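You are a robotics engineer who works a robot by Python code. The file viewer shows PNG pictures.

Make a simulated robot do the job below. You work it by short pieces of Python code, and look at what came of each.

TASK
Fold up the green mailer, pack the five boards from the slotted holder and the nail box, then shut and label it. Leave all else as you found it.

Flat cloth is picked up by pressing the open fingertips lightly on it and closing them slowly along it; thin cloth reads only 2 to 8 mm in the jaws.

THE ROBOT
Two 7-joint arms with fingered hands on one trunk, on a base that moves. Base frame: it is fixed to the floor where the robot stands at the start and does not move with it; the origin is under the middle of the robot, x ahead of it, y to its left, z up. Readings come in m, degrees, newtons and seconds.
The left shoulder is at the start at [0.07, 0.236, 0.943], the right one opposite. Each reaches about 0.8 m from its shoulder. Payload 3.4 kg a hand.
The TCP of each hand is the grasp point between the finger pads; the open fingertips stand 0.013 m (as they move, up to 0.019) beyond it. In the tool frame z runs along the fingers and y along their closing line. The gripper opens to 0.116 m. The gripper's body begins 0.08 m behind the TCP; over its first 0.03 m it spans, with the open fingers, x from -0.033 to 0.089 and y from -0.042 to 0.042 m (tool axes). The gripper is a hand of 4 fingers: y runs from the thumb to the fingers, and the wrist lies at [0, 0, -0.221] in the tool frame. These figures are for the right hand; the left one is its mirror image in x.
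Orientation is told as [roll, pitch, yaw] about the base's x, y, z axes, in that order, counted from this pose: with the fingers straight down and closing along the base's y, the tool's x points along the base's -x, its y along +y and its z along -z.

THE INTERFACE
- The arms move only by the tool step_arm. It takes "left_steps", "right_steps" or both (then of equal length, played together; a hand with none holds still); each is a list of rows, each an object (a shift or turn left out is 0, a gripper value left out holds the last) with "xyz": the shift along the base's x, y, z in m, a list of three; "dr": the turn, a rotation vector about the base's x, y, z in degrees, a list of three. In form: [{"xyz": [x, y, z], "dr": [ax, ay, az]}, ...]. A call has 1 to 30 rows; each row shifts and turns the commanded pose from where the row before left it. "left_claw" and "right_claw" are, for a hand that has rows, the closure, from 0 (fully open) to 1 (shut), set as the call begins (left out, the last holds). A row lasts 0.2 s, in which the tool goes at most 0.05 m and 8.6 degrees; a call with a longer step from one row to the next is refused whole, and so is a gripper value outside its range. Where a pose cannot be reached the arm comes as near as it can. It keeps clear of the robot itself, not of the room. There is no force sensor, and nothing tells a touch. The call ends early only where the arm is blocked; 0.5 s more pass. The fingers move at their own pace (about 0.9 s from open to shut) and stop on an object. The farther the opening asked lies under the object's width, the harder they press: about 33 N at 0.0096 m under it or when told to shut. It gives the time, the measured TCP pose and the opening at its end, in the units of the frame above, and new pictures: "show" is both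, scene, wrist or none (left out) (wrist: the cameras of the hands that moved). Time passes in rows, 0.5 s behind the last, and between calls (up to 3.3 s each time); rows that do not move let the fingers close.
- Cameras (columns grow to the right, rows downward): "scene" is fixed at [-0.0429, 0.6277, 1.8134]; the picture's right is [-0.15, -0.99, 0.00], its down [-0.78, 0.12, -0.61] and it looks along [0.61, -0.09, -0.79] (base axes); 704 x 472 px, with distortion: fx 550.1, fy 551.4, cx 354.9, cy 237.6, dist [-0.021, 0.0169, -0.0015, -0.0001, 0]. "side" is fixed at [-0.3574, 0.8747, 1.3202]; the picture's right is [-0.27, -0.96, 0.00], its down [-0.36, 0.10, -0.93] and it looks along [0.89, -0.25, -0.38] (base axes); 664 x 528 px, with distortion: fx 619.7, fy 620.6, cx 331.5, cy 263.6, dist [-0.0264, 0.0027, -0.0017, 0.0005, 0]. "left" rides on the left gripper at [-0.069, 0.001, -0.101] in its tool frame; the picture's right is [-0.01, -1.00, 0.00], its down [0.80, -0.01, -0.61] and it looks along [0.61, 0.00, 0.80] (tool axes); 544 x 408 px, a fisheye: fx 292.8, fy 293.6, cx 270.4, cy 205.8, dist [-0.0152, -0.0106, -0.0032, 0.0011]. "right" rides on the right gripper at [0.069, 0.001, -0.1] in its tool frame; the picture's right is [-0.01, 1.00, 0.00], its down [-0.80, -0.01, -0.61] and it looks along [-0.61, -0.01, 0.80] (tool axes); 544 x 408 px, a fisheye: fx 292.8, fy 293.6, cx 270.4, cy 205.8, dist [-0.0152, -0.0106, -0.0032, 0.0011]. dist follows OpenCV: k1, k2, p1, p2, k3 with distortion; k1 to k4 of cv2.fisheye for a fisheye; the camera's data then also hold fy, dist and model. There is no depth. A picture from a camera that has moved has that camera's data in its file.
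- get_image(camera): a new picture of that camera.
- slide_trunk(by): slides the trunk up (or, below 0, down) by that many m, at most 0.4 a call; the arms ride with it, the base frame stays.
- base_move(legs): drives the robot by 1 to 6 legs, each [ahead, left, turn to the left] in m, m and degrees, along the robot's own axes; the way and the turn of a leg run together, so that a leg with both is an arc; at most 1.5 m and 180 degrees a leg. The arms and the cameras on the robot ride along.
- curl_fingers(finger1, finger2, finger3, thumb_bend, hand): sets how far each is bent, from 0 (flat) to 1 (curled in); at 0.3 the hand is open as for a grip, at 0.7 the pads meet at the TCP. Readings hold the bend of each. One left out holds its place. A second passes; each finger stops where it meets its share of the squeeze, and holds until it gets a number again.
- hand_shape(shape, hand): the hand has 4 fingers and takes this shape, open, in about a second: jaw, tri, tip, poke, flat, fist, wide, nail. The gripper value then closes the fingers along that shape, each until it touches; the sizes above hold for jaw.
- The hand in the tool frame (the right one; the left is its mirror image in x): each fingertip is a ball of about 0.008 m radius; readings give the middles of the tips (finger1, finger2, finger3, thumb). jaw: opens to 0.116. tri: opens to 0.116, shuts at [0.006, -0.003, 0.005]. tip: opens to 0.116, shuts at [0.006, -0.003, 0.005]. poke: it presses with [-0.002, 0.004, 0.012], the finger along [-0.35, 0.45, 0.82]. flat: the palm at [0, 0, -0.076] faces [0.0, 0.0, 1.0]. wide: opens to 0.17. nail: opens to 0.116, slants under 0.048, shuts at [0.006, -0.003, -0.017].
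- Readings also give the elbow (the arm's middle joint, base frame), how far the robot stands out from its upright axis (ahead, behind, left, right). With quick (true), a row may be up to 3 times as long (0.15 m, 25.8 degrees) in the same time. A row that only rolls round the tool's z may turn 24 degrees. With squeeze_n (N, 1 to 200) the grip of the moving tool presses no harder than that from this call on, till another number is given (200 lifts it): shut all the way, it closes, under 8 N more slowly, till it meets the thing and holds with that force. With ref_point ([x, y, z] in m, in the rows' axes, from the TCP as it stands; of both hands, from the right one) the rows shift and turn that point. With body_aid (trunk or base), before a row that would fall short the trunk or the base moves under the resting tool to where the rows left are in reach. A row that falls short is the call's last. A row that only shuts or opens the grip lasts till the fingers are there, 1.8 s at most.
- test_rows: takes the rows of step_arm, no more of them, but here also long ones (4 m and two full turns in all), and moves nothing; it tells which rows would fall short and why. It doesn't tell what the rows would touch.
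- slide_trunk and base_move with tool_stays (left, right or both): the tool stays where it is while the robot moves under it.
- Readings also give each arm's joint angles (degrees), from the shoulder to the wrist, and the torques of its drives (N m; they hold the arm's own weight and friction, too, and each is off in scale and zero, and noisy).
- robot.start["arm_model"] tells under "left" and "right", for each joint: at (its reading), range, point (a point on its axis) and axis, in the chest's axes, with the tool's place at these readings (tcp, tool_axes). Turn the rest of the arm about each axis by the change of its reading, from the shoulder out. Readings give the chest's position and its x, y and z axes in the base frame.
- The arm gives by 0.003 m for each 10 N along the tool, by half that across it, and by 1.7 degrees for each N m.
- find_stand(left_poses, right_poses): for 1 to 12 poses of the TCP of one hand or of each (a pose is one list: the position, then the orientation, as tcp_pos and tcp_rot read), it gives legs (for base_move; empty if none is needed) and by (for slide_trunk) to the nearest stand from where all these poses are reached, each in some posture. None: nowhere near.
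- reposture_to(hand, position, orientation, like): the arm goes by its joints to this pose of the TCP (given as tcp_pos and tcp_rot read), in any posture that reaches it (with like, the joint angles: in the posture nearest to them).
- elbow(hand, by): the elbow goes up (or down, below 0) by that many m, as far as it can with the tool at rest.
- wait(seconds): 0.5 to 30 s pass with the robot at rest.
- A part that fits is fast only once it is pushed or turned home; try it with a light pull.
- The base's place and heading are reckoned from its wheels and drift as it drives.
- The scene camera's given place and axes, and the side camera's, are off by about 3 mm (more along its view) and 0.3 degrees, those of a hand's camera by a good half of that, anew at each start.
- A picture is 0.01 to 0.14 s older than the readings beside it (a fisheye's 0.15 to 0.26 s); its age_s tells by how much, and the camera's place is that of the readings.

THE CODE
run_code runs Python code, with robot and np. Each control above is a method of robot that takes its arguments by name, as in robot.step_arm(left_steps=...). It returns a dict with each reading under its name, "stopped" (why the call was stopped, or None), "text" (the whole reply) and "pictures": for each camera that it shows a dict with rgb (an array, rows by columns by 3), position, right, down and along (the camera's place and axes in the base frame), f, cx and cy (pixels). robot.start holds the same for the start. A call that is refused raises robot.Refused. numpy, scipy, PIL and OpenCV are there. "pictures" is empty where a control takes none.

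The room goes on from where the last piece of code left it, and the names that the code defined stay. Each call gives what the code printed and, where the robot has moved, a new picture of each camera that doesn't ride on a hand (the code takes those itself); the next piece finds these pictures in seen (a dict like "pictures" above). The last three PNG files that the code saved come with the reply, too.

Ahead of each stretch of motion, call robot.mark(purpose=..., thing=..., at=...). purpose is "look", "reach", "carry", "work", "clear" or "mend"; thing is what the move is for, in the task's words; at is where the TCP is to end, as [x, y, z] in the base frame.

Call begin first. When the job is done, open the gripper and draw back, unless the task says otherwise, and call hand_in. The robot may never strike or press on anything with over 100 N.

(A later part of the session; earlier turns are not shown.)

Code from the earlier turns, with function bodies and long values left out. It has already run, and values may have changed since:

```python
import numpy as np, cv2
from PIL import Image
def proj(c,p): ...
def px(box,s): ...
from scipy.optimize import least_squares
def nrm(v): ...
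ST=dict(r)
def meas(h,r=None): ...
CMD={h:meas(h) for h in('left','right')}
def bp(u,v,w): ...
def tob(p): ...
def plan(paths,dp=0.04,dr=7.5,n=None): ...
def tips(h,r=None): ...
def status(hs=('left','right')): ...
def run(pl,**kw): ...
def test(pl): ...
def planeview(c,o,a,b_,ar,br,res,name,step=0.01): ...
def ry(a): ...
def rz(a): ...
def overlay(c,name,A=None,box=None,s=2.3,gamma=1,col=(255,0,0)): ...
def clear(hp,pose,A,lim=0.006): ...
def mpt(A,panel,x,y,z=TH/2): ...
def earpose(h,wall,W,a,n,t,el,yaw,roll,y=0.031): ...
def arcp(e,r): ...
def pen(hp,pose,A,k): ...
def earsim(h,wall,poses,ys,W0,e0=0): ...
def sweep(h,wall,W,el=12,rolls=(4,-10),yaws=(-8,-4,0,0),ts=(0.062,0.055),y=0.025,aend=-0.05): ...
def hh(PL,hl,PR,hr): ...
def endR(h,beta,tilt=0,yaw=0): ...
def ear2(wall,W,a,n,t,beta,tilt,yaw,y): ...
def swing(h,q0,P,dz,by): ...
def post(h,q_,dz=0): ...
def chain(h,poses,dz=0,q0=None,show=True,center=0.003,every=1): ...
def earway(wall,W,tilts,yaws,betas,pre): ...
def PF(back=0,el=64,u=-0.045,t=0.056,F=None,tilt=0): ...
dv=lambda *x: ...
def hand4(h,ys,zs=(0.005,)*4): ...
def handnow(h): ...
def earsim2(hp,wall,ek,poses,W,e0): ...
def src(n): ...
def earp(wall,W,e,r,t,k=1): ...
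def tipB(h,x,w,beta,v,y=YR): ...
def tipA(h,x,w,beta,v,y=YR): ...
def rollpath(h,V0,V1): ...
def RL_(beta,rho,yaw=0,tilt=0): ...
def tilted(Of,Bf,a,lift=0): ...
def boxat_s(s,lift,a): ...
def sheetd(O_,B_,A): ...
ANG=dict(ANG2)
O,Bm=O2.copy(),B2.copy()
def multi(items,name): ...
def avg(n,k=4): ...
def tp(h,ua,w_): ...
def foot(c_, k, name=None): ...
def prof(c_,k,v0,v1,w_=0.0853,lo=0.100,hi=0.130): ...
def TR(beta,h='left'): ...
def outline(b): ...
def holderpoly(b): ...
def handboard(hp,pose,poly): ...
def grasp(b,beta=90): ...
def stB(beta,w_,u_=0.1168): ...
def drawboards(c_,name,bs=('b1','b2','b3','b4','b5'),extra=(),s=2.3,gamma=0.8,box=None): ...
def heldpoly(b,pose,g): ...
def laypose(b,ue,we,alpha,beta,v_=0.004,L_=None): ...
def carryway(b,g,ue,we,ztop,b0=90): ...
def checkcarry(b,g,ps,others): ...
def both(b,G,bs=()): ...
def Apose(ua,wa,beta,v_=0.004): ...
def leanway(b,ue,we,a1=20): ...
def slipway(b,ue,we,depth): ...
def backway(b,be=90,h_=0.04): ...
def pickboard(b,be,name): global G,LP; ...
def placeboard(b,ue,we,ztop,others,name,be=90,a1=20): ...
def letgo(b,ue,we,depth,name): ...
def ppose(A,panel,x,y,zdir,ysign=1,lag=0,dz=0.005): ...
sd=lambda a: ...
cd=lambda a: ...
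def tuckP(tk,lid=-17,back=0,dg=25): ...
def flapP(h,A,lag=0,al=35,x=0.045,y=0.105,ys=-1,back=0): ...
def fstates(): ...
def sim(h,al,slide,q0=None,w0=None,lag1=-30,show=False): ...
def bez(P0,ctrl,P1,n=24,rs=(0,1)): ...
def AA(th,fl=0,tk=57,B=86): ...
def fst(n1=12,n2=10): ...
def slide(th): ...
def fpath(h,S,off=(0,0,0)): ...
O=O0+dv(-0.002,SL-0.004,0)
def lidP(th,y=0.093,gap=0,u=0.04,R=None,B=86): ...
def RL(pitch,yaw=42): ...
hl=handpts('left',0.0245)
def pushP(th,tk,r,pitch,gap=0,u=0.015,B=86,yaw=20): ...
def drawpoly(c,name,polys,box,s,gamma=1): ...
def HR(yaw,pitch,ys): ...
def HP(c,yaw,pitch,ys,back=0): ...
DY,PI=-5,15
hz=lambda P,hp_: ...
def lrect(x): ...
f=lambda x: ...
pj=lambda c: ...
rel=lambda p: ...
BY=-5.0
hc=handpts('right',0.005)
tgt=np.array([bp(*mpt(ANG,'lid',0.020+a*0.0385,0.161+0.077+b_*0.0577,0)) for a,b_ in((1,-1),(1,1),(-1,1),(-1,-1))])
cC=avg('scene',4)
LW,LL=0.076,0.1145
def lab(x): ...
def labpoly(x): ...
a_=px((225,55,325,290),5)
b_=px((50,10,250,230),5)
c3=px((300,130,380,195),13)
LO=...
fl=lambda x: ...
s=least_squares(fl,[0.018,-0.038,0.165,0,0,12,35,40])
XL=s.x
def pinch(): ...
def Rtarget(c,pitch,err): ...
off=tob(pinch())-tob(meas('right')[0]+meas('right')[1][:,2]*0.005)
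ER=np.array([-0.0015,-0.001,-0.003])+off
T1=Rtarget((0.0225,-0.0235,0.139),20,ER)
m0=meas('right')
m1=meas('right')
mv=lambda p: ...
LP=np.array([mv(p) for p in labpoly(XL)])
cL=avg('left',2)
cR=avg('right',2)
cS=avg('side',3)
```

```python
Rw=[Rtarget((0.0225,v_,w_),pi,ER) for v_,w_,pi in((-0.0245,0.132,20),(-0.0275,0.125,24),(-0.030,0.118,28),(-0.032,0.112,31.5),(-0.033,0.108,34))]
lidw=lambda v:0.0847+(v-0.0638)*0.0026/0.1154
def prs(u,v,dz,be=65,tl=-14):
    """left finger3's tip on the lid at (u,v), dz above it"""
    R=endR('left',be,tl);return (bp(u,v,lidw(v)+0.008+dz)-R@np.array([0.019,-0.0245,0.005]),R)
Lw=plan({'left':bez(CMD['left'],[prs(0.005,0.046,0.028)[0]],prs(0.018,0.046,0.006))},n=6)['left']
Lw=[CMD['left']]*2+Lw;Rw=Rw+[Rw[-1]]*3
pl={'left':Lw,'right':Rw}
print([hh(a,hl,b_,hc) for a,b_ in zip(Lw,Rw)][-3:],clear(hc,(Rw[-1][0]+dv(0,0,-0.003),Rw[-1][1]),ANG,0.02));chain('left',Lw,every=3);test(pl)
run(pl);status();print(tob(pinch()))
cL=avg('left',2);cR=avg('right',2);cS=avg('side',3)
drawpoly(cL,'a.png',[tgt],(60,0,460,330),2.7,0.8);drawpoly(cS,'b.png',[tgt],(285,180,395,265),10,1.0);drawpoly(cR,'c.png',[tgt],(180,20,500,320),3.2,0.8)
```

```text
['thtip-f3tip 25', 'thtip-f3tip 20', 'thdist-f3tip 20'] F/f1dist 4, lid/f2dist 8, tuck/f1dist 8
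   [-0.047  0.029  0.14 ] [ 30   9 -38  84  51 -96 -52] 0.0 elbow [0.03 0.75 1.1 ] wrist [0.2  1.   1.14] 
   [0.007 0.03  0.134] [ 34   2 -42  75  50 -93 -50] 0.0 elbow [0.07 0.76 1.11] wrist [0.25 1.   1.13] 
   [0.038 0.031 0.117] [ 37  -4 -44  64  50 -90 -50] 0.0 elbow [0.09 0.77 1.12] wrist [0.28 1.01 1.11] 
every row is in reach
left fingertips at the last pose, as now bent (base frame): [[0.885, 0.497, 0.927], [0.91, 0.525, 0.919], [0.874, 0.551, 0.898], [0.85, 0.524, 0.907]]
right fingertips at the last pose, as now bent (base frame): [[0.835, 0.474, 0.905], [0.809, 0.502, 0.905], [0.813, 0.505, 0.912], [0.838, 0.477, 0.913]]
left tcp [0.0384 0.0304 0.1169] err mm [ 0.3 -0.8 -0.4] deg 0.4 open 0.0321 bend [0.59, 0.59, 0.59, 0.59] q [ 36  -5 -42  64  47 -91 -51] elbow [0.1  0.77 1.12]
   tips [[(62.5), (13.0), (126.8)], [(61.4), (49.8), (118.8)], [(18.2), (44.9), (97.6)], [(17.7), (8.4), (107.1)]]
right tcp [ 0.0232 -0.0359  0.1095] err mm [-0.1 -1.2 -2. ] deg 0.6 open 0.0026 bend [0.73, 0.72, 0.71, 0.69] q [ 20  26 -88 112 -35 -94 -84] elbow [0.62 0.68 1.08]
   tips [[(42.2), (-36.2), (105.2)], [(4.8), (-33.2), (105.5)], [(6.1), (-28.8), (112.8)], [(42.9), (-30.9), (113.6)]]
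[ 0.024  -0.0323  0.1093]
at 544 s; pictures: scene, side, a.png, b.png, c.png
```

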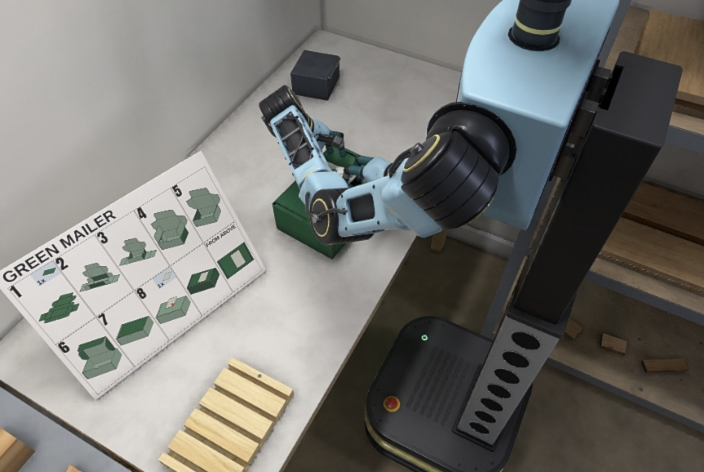

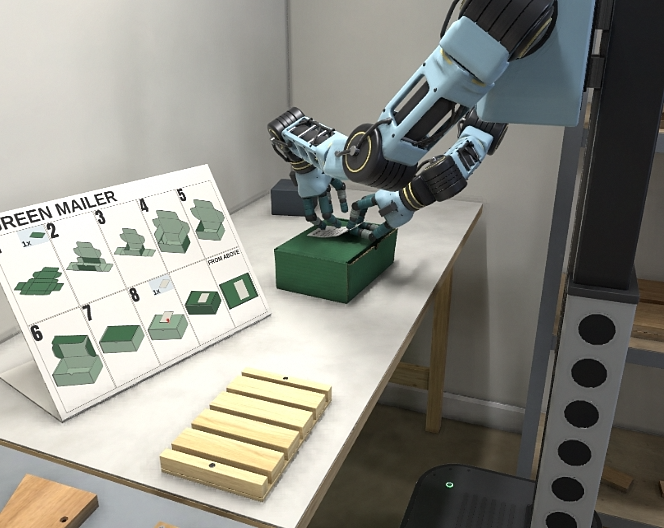

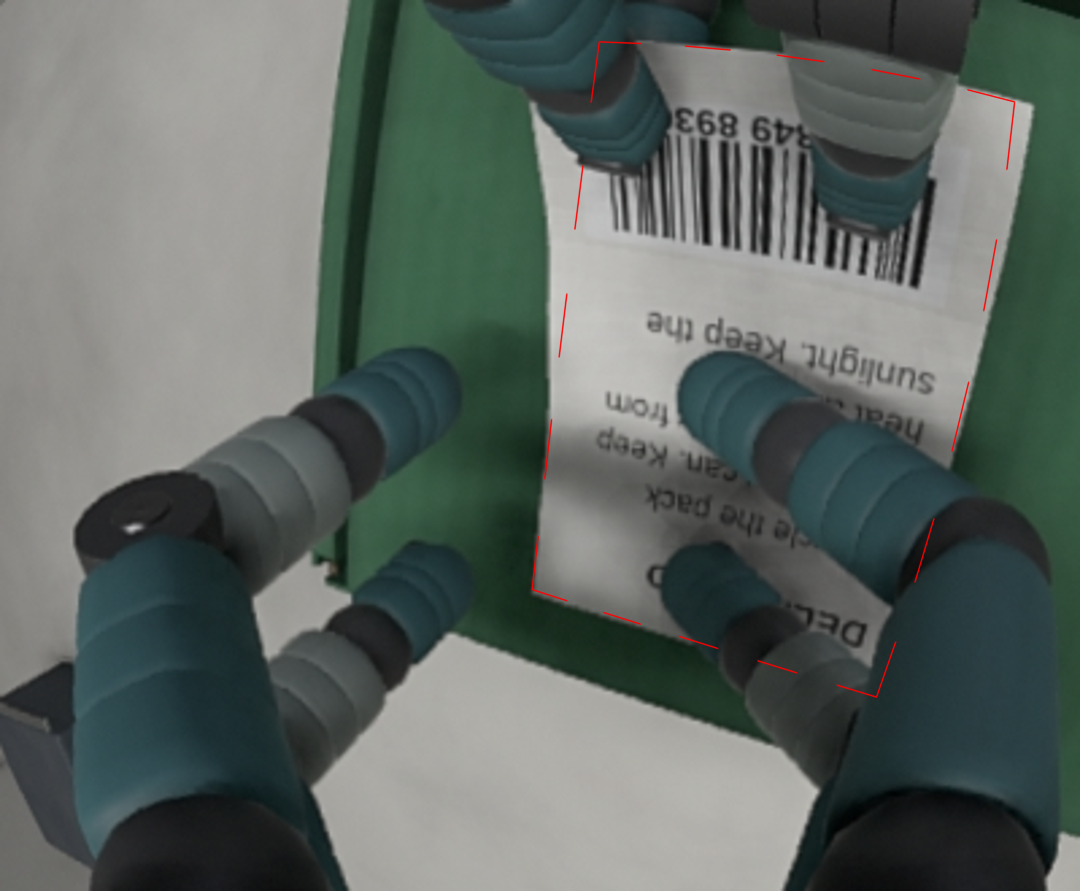

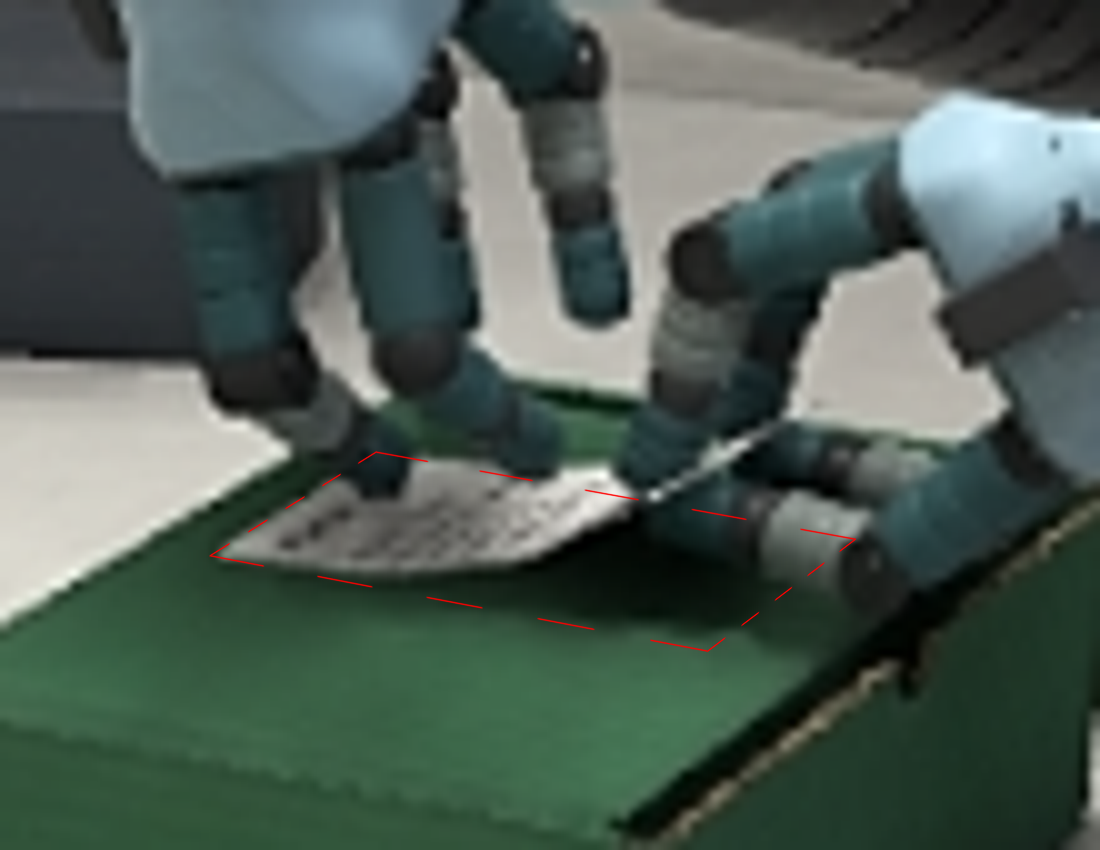

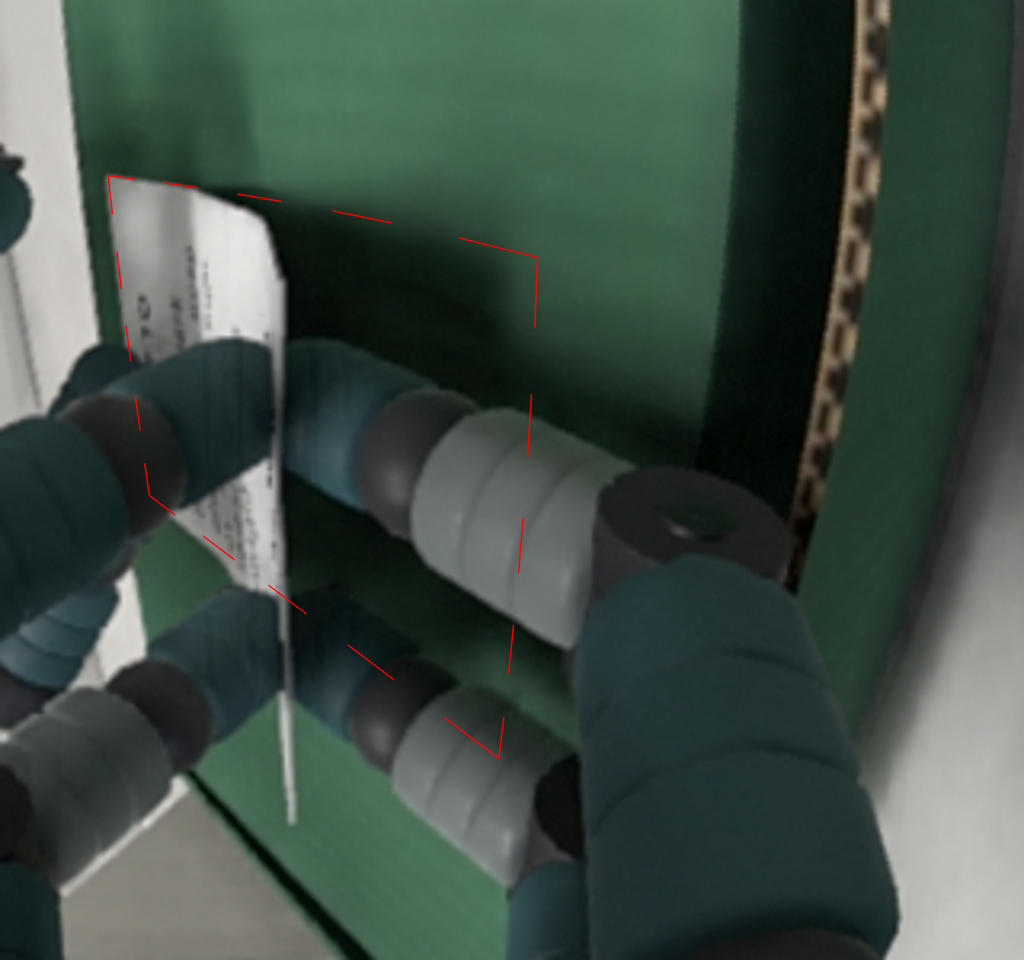

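```python
Lp=prs(0.018,0.046,-0.003)
robot.mark(purpose='work',thing='press the label onto the lid',at=[float(x) for x in Lp[0]])
run({'left':[prs(0.018,0.046,0.001),Lp,Lp]});status(('left',))
P=CMD['right']
w=[(P[0]+dv(*d),P[1]) for d in((0,0,0.003),(0,-0.002,0.006),(0,-0.011,0.007),(0,-0.022,0.008),(0.002,-0.034,0.010),(0.008,-0.046,0.012))]
test({'right':w});chain('right',w,every=6)
robot.mark(purpose='clear',thing='label',at=[float(x) for x in w[-1][0]])
run({'right':w},right_claw=0.85,squeeze_n=200);status()
cL=avg('left',2);cR=avg('right',2);cS=avg('side',3)
drawpoly(cL,'a.png',[tgt],(60,0,460,330),2.7,0.8);drawpoly(cS,'b.png',[tgt],(285,180,395,265),10,1.0);drawpoly(cR,'c.png',[tgt],(130,20,450,320),3.2,0.8)
```

```text
left tcp [0.0373 0.0326 0.1116] err mm [-0.8  1.4  3.3] deg 0.7 open 0.0318 bend [0.59, 0.59, 0.61, 0.59] q [ 36  -5 -42  63  47 -90 -52] elbow [0.1  0.76 1.11]
   tips [[(61.5), (15.3), (121.4)], [(60.2), (52.1), (113.4)], [(19.5), (47.4), (94.5)], [(16.6), (10.6), (101.8)]]
every row is in reach
right fingertips at the last pose, as now bent (base frame): [[0.81, 0.435, 0.917], [0.783, 0.462, 0.916], [0.787, 0.466, 0.924], [0.814, 0.439, 0.925]]
   [ 0.031 -0.081  0.124] [ 15  28 -91 118 -41 -98 -84] 0.0 elbow [0.63 0.66 1.08] wrist [0.33 0.66 1.05] shelf 64
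left tcp [0.0397 0.032  0.1127] err mm [1.6 0.8 4.4] deg 0.8 open 0.0318 bend [0.59, 0.59, 0.6, 0.59] q [ 36  -5 -42  63  47 -90 -52] elbow [0.1  0.76 1.11]
   tips [[(63.9), (14.5), (122.4)], [(62.6), (51.4), (114.7)], [(21.1), (46.7), (94.3)], [(19.0), (10.0), (102.8)]]
right tcp [ 0.0304 -0.082   0.1191] err mm [-0.9 -1.3 -4.4] deg 0.4 open 0.0187 bend [0.64, 0.64, 0.64, 0.63] q [ 16  28 -92 118 -40 -99 -83] elbow [0.63 0.66 1.08]
   tips [[(48.6), (-88.2), (103.2)], [(10.5), (-86.8), (103.4)], [(12.4), (-68.0), (129.5)], [(49.2), (-70.7), (130.9)]]
at 547 s; pictures: scene, side, a.png, b.png, c.png
```

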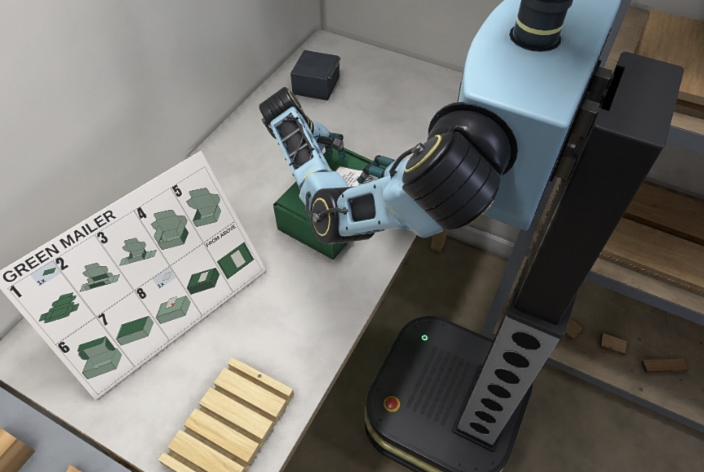

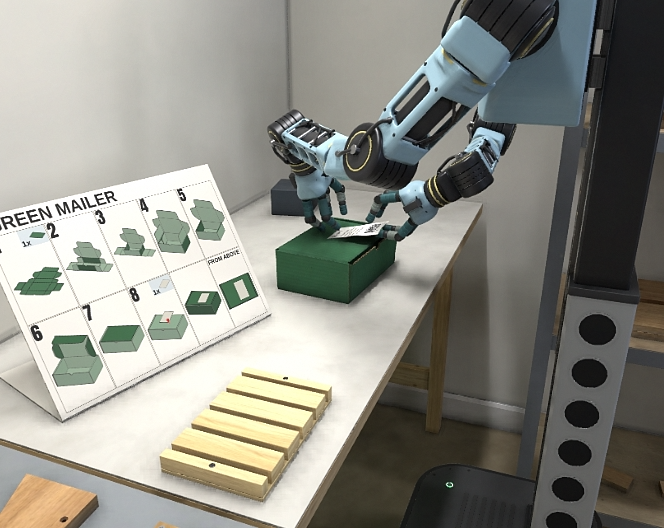

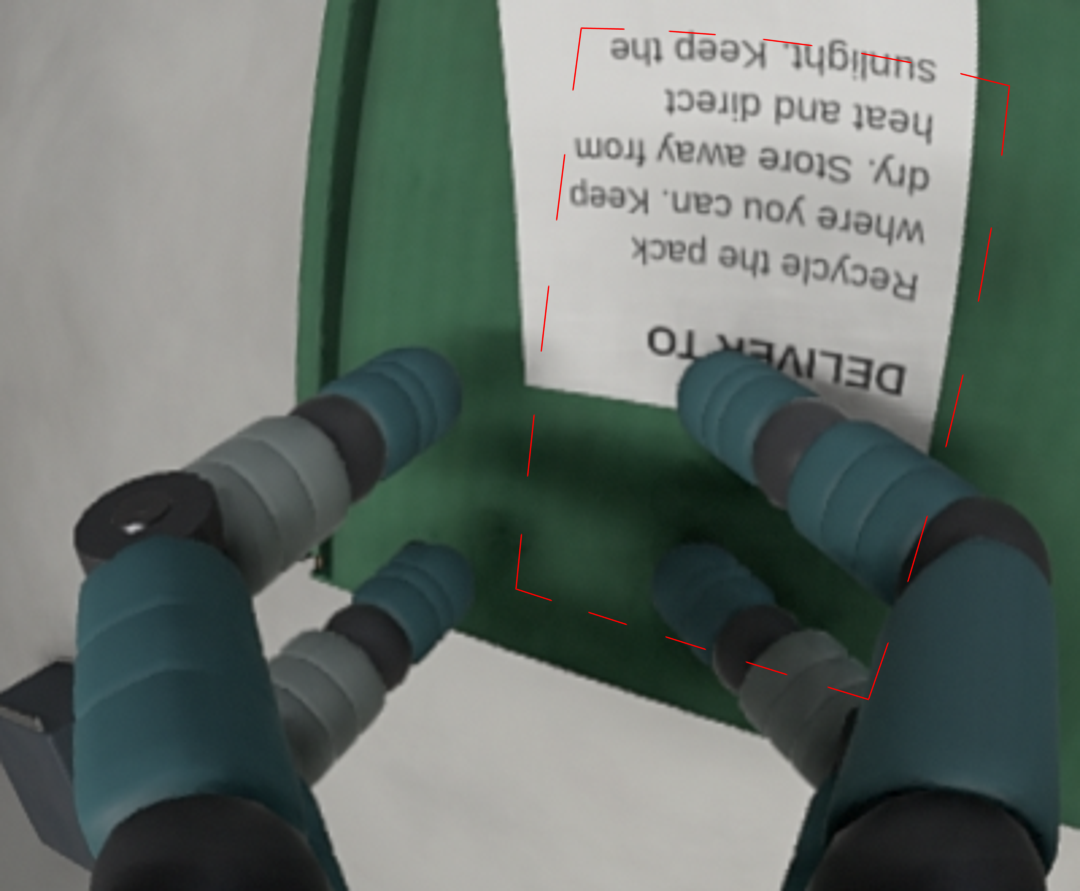

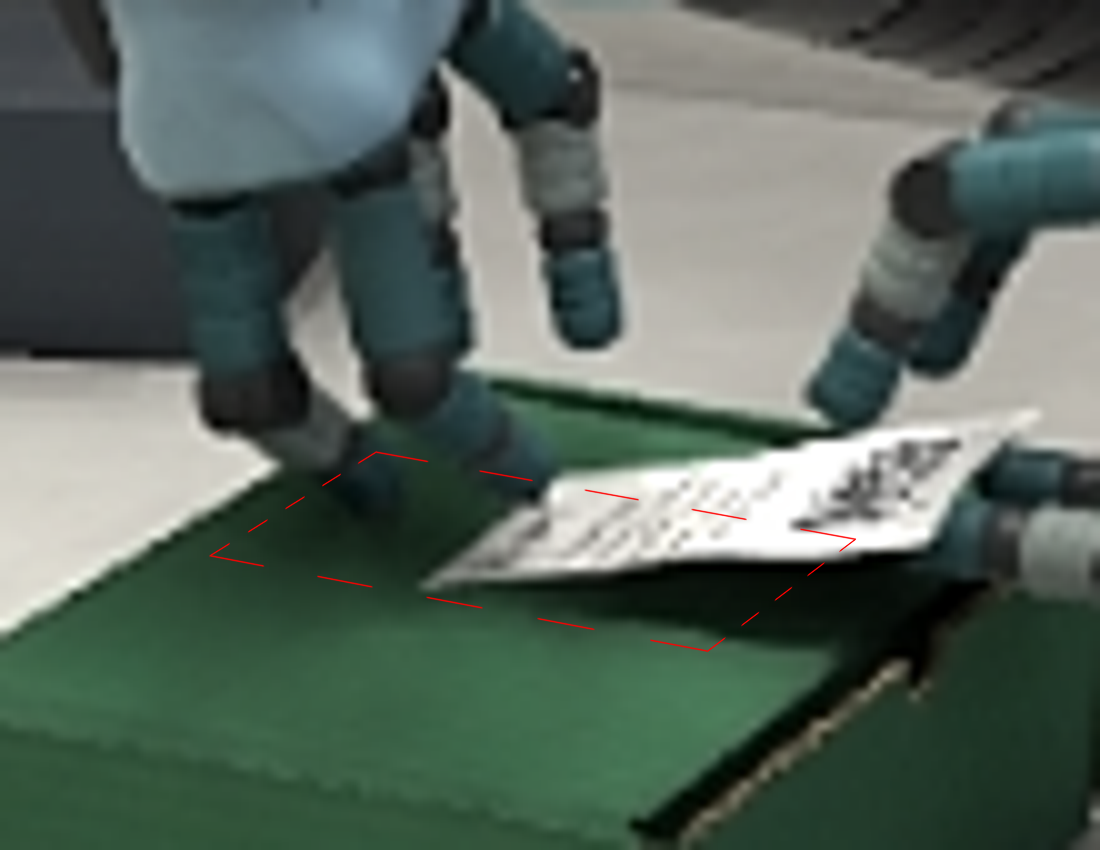

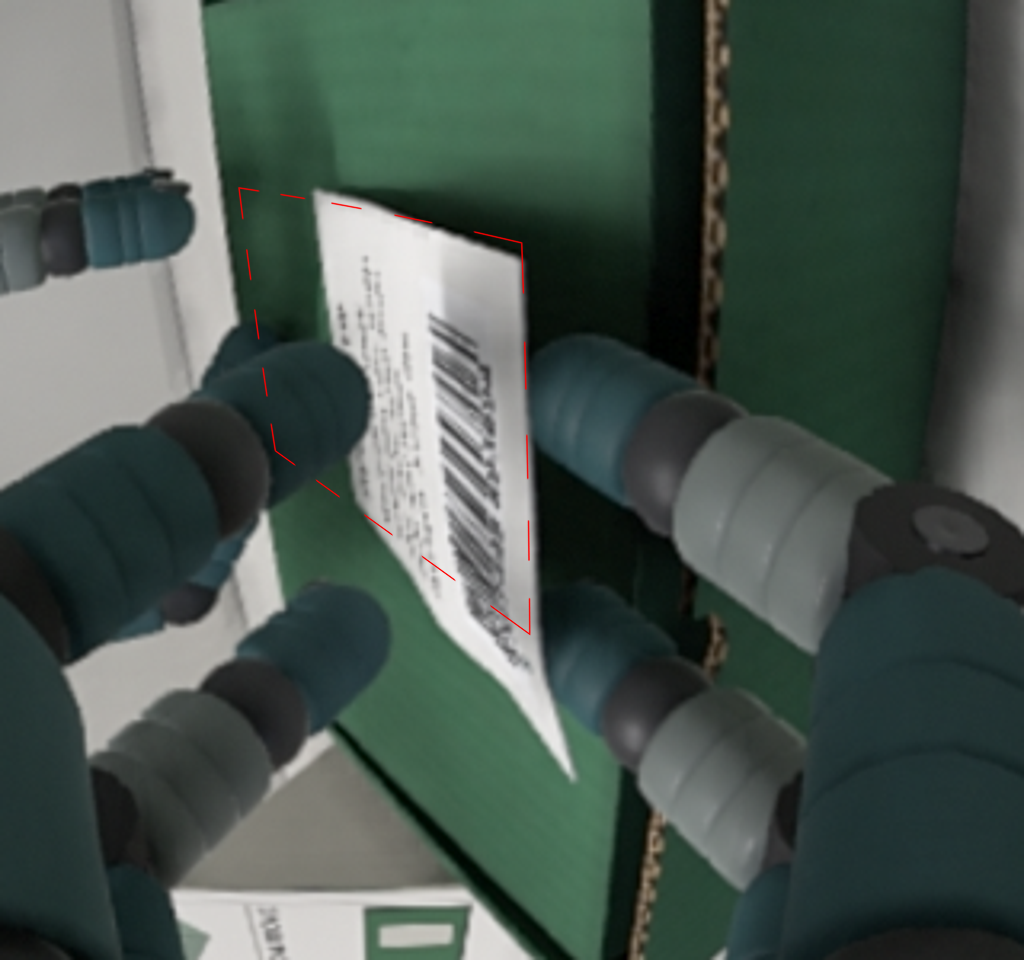

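```python
a_=px((130,20,450,320),3.2);b_=px((60,0,460,330),2.7);d_=px((285,180,395,265),10)
LO=[(cR,a_(521,258),0,0,1),(cR,a_(315,190),3,0,1),(cR,a_(575,782),0,1,1),(cR,a_(440,626),1,1,.3),
    (cL,b_(527,385),3,0,.6),(cS,d_(420,588),3,1,1.5),(cS,d_(922,546),0,1,1.5),(cS,d_(1040,408),0,0,1.5)]
fl=lambda x:np.concatenate([(proj(c,lab(x)[i,j])-np.array(uv))*wt for c,uv,i,j,wt in LO]+[[(x[7]-x[6])*0.1]])
s=least_squares(fl,[0.028,-0.095,0.112,0,0,8,15,15]);XL=s.x;print(XL.round(4),fl(XL).round(1));print([[tob(p).round(4) for p in r_] for r_ in lab(XL)])
print({k:v for k,v in ST.items() if k in('right_opening','right_bend','time')})
drawpoly(cR,'a.png',[labpoly(XL)],(130,20,450,320),3.2,0.8);overlay(cL,'b.png',None,s=2.0,gamma=0.8);overlay(cS,'c.png',None,box=(255,160,415,310),s=7,gamma=0.8)
```

```text
[ 0.0295 -0.0929  0.11    4.0037 -2.7439  6.209  17.9948 17.9948] [ 0.2  0.  -0.9 -0.2 -1.3 -0.6  1.2  3.2 -0.6  0.4  0.7  2.3  1.1  0.1  0.5  1.8 -0. ]
[[array([ 0.0674, -0.0902,  0.1118]), array([-0.0083, -0.0955,  0.1082])], [array([ 0.0649, -0.0524,  0.1077]), array([-0.0108, -0.0577,  0.1041])], [array([ 0.063 , -0.0161,  0.0959]), array([-0.0128, -0.0214,  0.0923])], [array([0.061 , 0.0201, 0.0841]), array([-0.0147,  0.0148,  0.0805])]]
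{'time': 546.7, 'right_opening': 0.0187, 'right_bend': [0.64, 0.64, 0.64, 0.63]}
at 547 s; pictures: a.png, b.png, c.png
```

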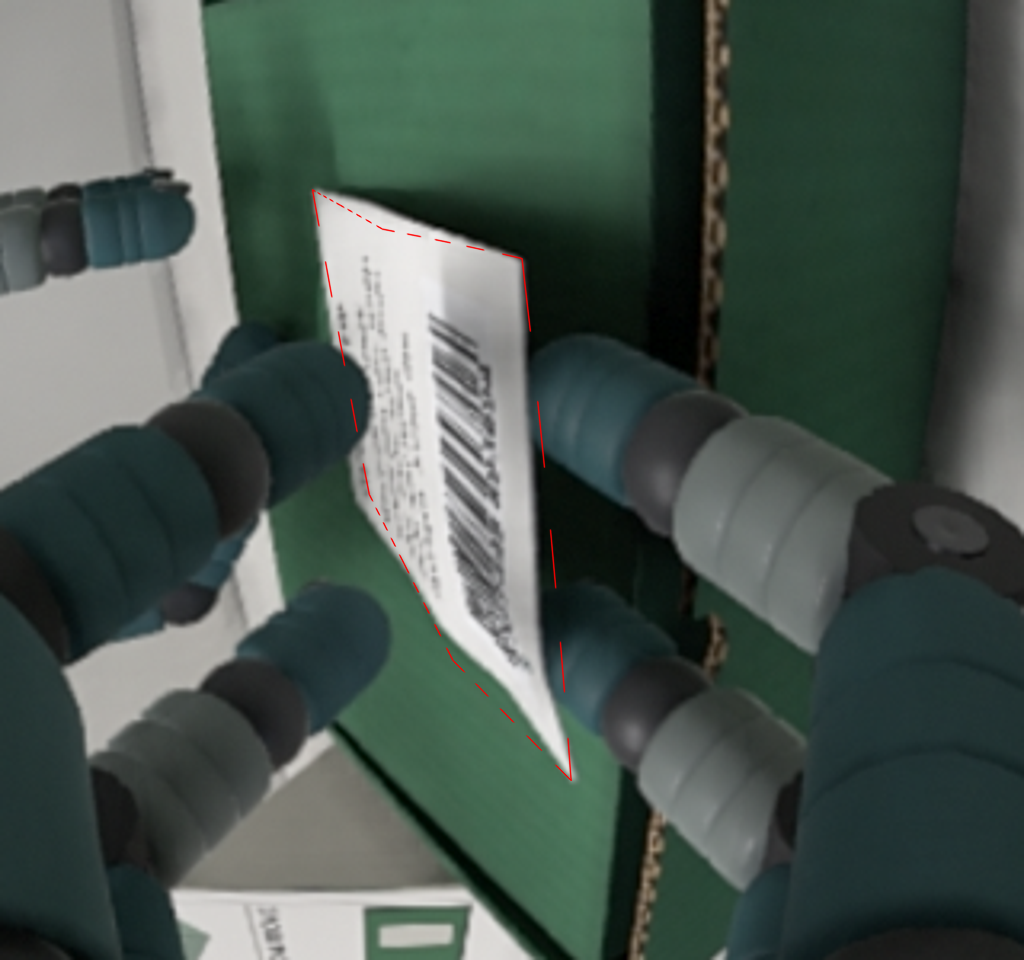

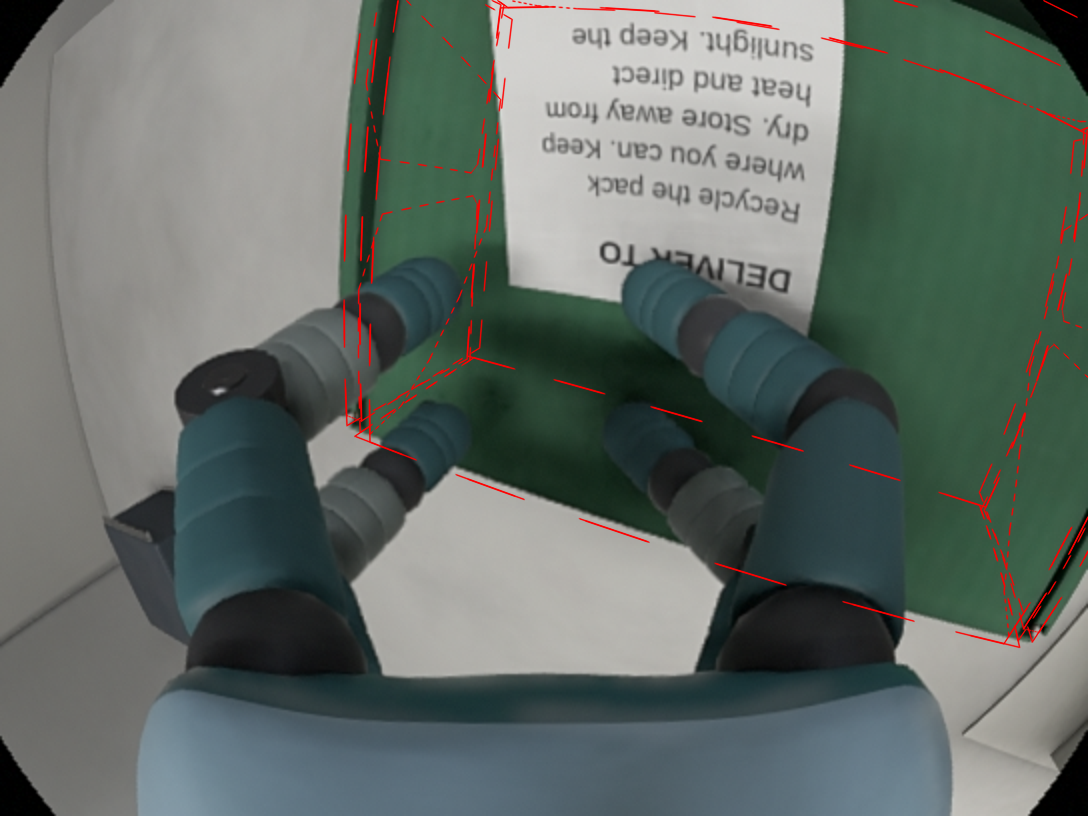

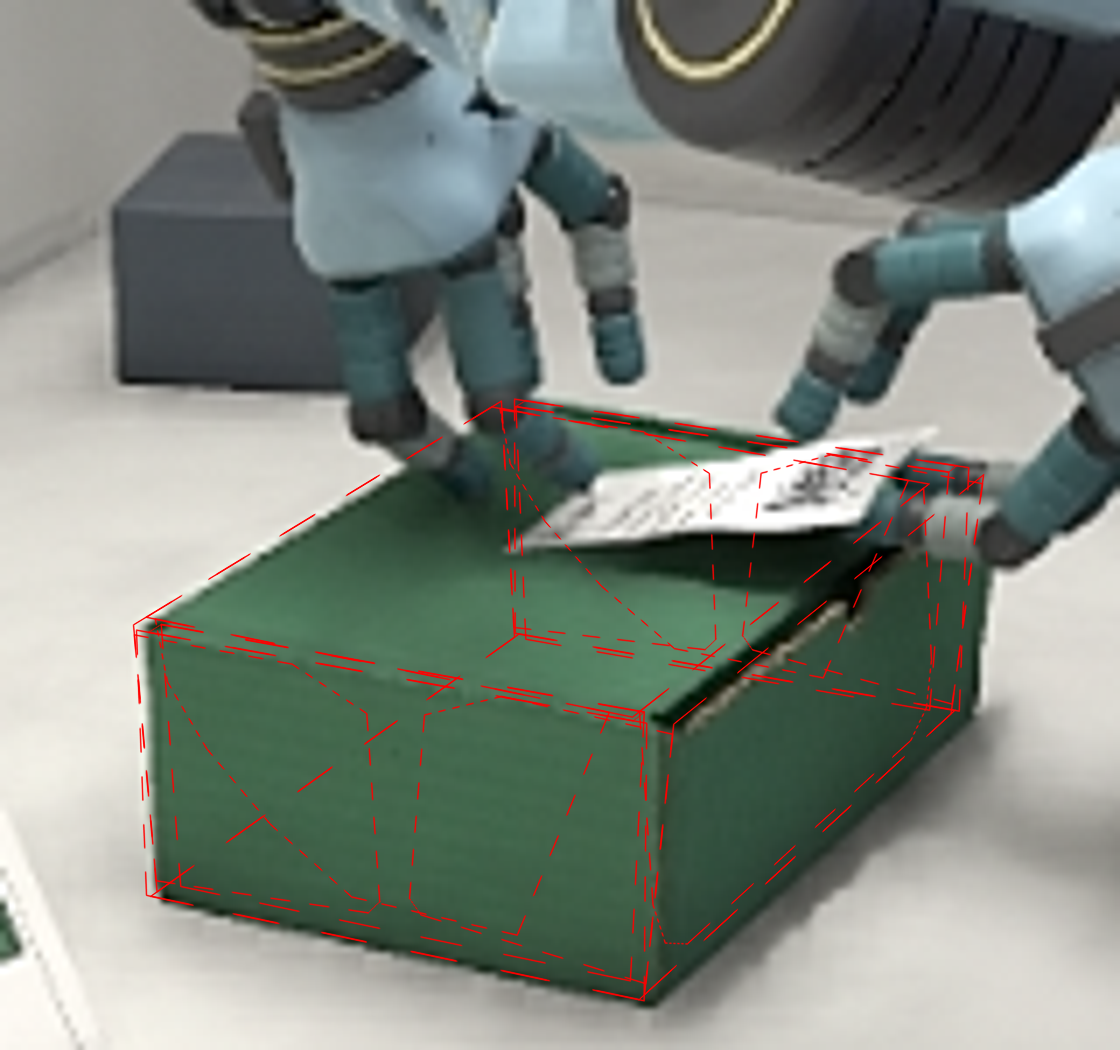

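```python
Oprev,Bprev=O.copy(),Bm.copy()
Lu=prs(0.004,0.046,0.026);P=CMD['right'];Pn=(P[0]+dv(0,0.007,0),P[1])
robot.mark(purpose='mend',thing='regrip the label that came along with the hand',at=[float(x) for x in Pn[0]])
run({'left':[prs(0.018,0.046,0.008),prs(0.012,0.046,0.019),Lu],'right':[P,(P[0]+dv(0,0.0035,0),P[1]),Pn]});status()
cL=avg('left',2);cR=avg('right',2);cS=avg('side',3)
drawpoly(cR,'a.png',[labpoly(XL)],(130,20,450,320),3.2,0.8);drawpoly(cL,'b.png',[labpoly(XL)],(0,0,544,408),2.0,0.8);drawpoly(cS,'c.png',[labpoly(XL)],(305,190,415,265),10,1.0)
```

```text
left tcp [0.0235 0.0319 0.1364] err mm [-0.6  0.8 -0.9] deg 0.5 open 0.0321 bend [0.59, 0.59, 0.59, 0.59] q [ 36  -3 -40  70  48 -94 -49] elbow [0.09 0.77 1.11]
   tips [[(47.6), (14.5), (146.3)], [(46.5), (51.4), (138.3)], [(2.1), (46.4), (117.6)], [(2.8), (10.0), (126.6)]]
right tcp [ 0.0311 -0.0747  0.1209] err mm [-0.1 -1.  -2.6] deg 0.5 open 0.0183 bend [0.64, 0.64, 0.64, 0.63] q [ 16  28 -91 117 -39 -99 -83] elbow [0.63 0.67 1.08]
   tips [[(49.4), (-81.0), (105.1)], [(11.0), (-79.0), (103.9)], [(13.2), (-60.7), (131.2)], [(50.0), (-63.4), (132.7)]]
at 548 s; pictures: scene, side, a.png, b.png, c.png
```

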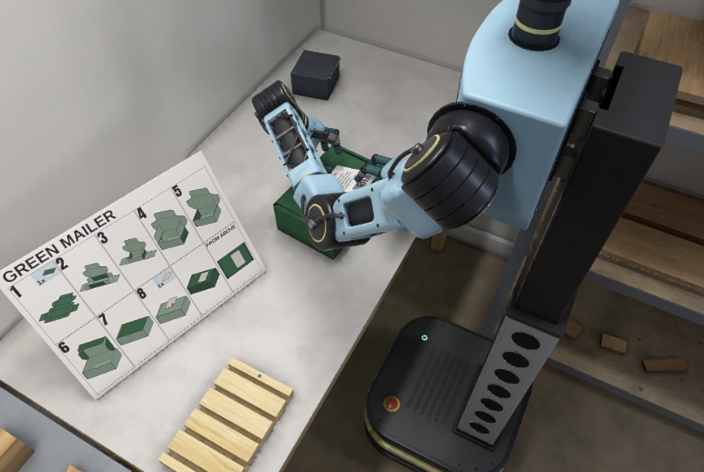

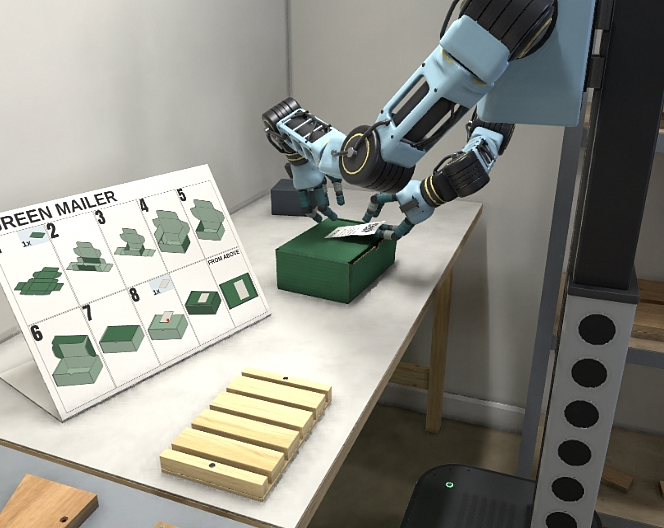

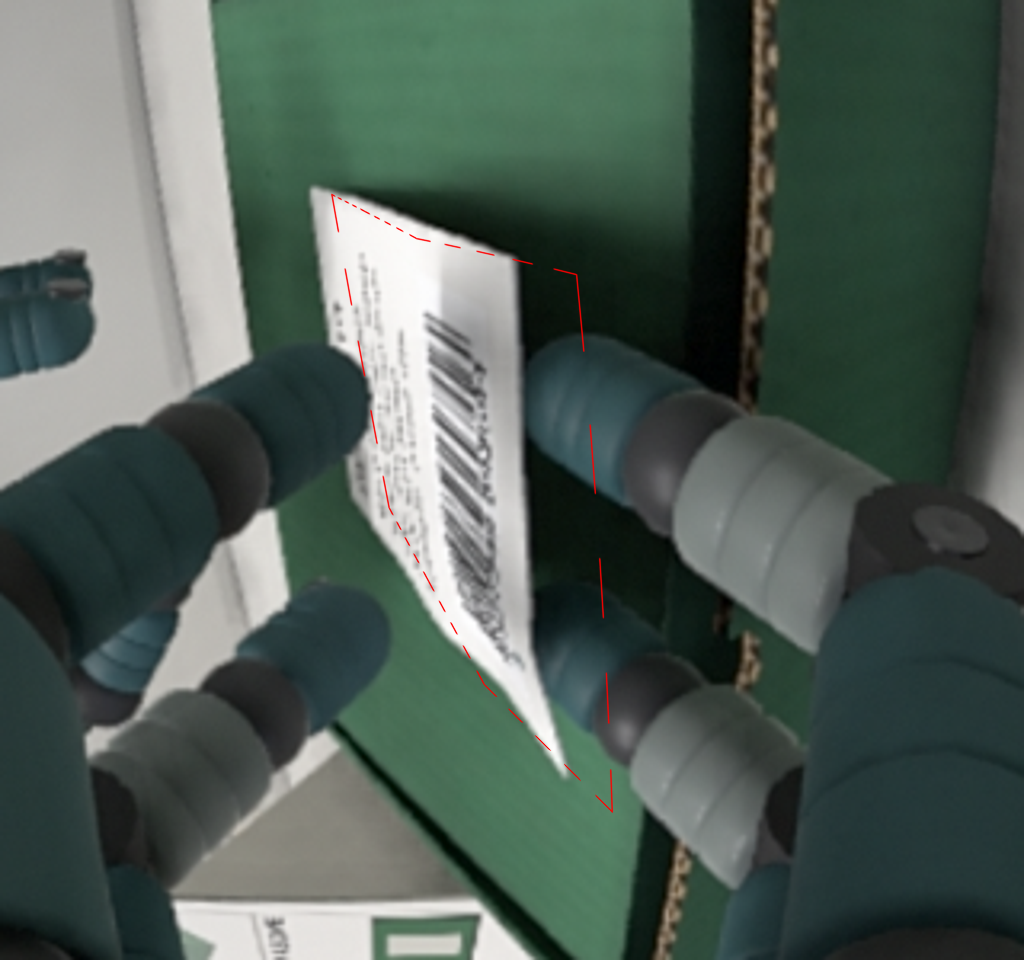

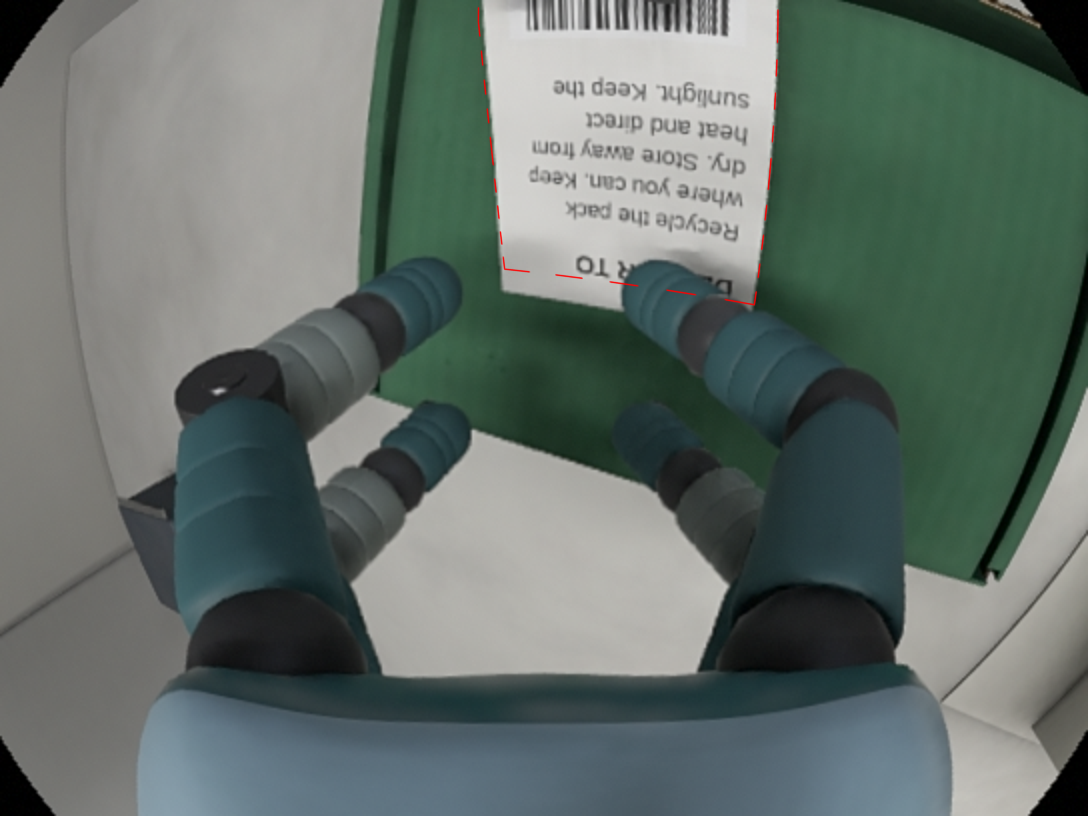

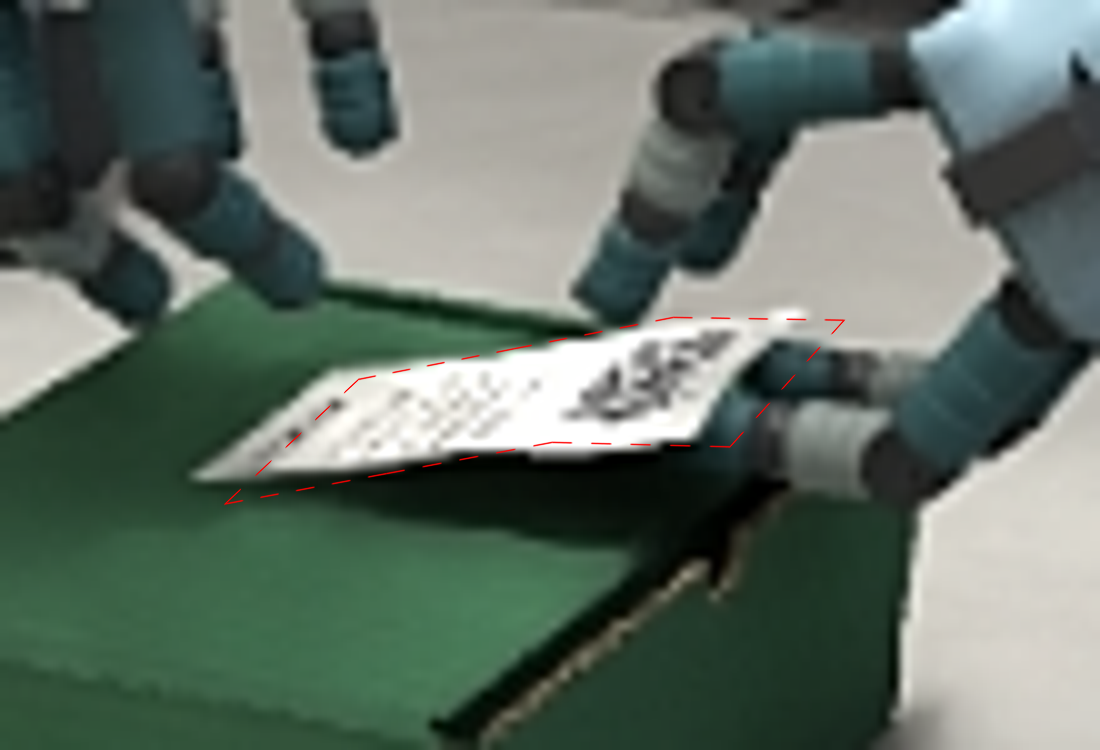

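```python
cL=avg('left',4);cS=avg('side',4)
def lidview(c,name=None,res=0.00028,polys=()):
    o=bp(0,0,lidw(0));e2=nrm(bp(0,0.1,lidw(0.1))-o)
    im=planeview(c,o,Bm[:,0],e2,(-0.135,0.135),(-0.10,0.10),res,None)
    for p in [np.array([bp(*mpt(ANG,'lid',x,y,0)) for x,y in((-.1095,.161),(.1095,.161),(.1095,.315),(-.1095,.315))])]+list(polys):
        q_=np.array([[((a-o)@Bm[:,0]+0.135)/res,(0.10-(a-o)@e2)/res] for a in p])
        for a,b in zip(q_,np.roll(q_,-1,0)):
            ps=np.linspace(a,b,16)
            for i in range(0,15,2):cv2.line(im,tuple(np.int32(ps[i]*8)),tuple(np.int32(ps[i+1]*8)),(255,0,0),1,cv2.LINE_AA,3)
    if name:Image.fromarray(im).save(name)
    return im
lidview(cL,'a.png',0.00024,[tgt]);lidview(cS,'b.png',0.00024,[tgt]);lidview(cR,'c.png',0.00024,[tgt])
```

```text
at 548 s; pictures: a.png, b.png, c.png
```

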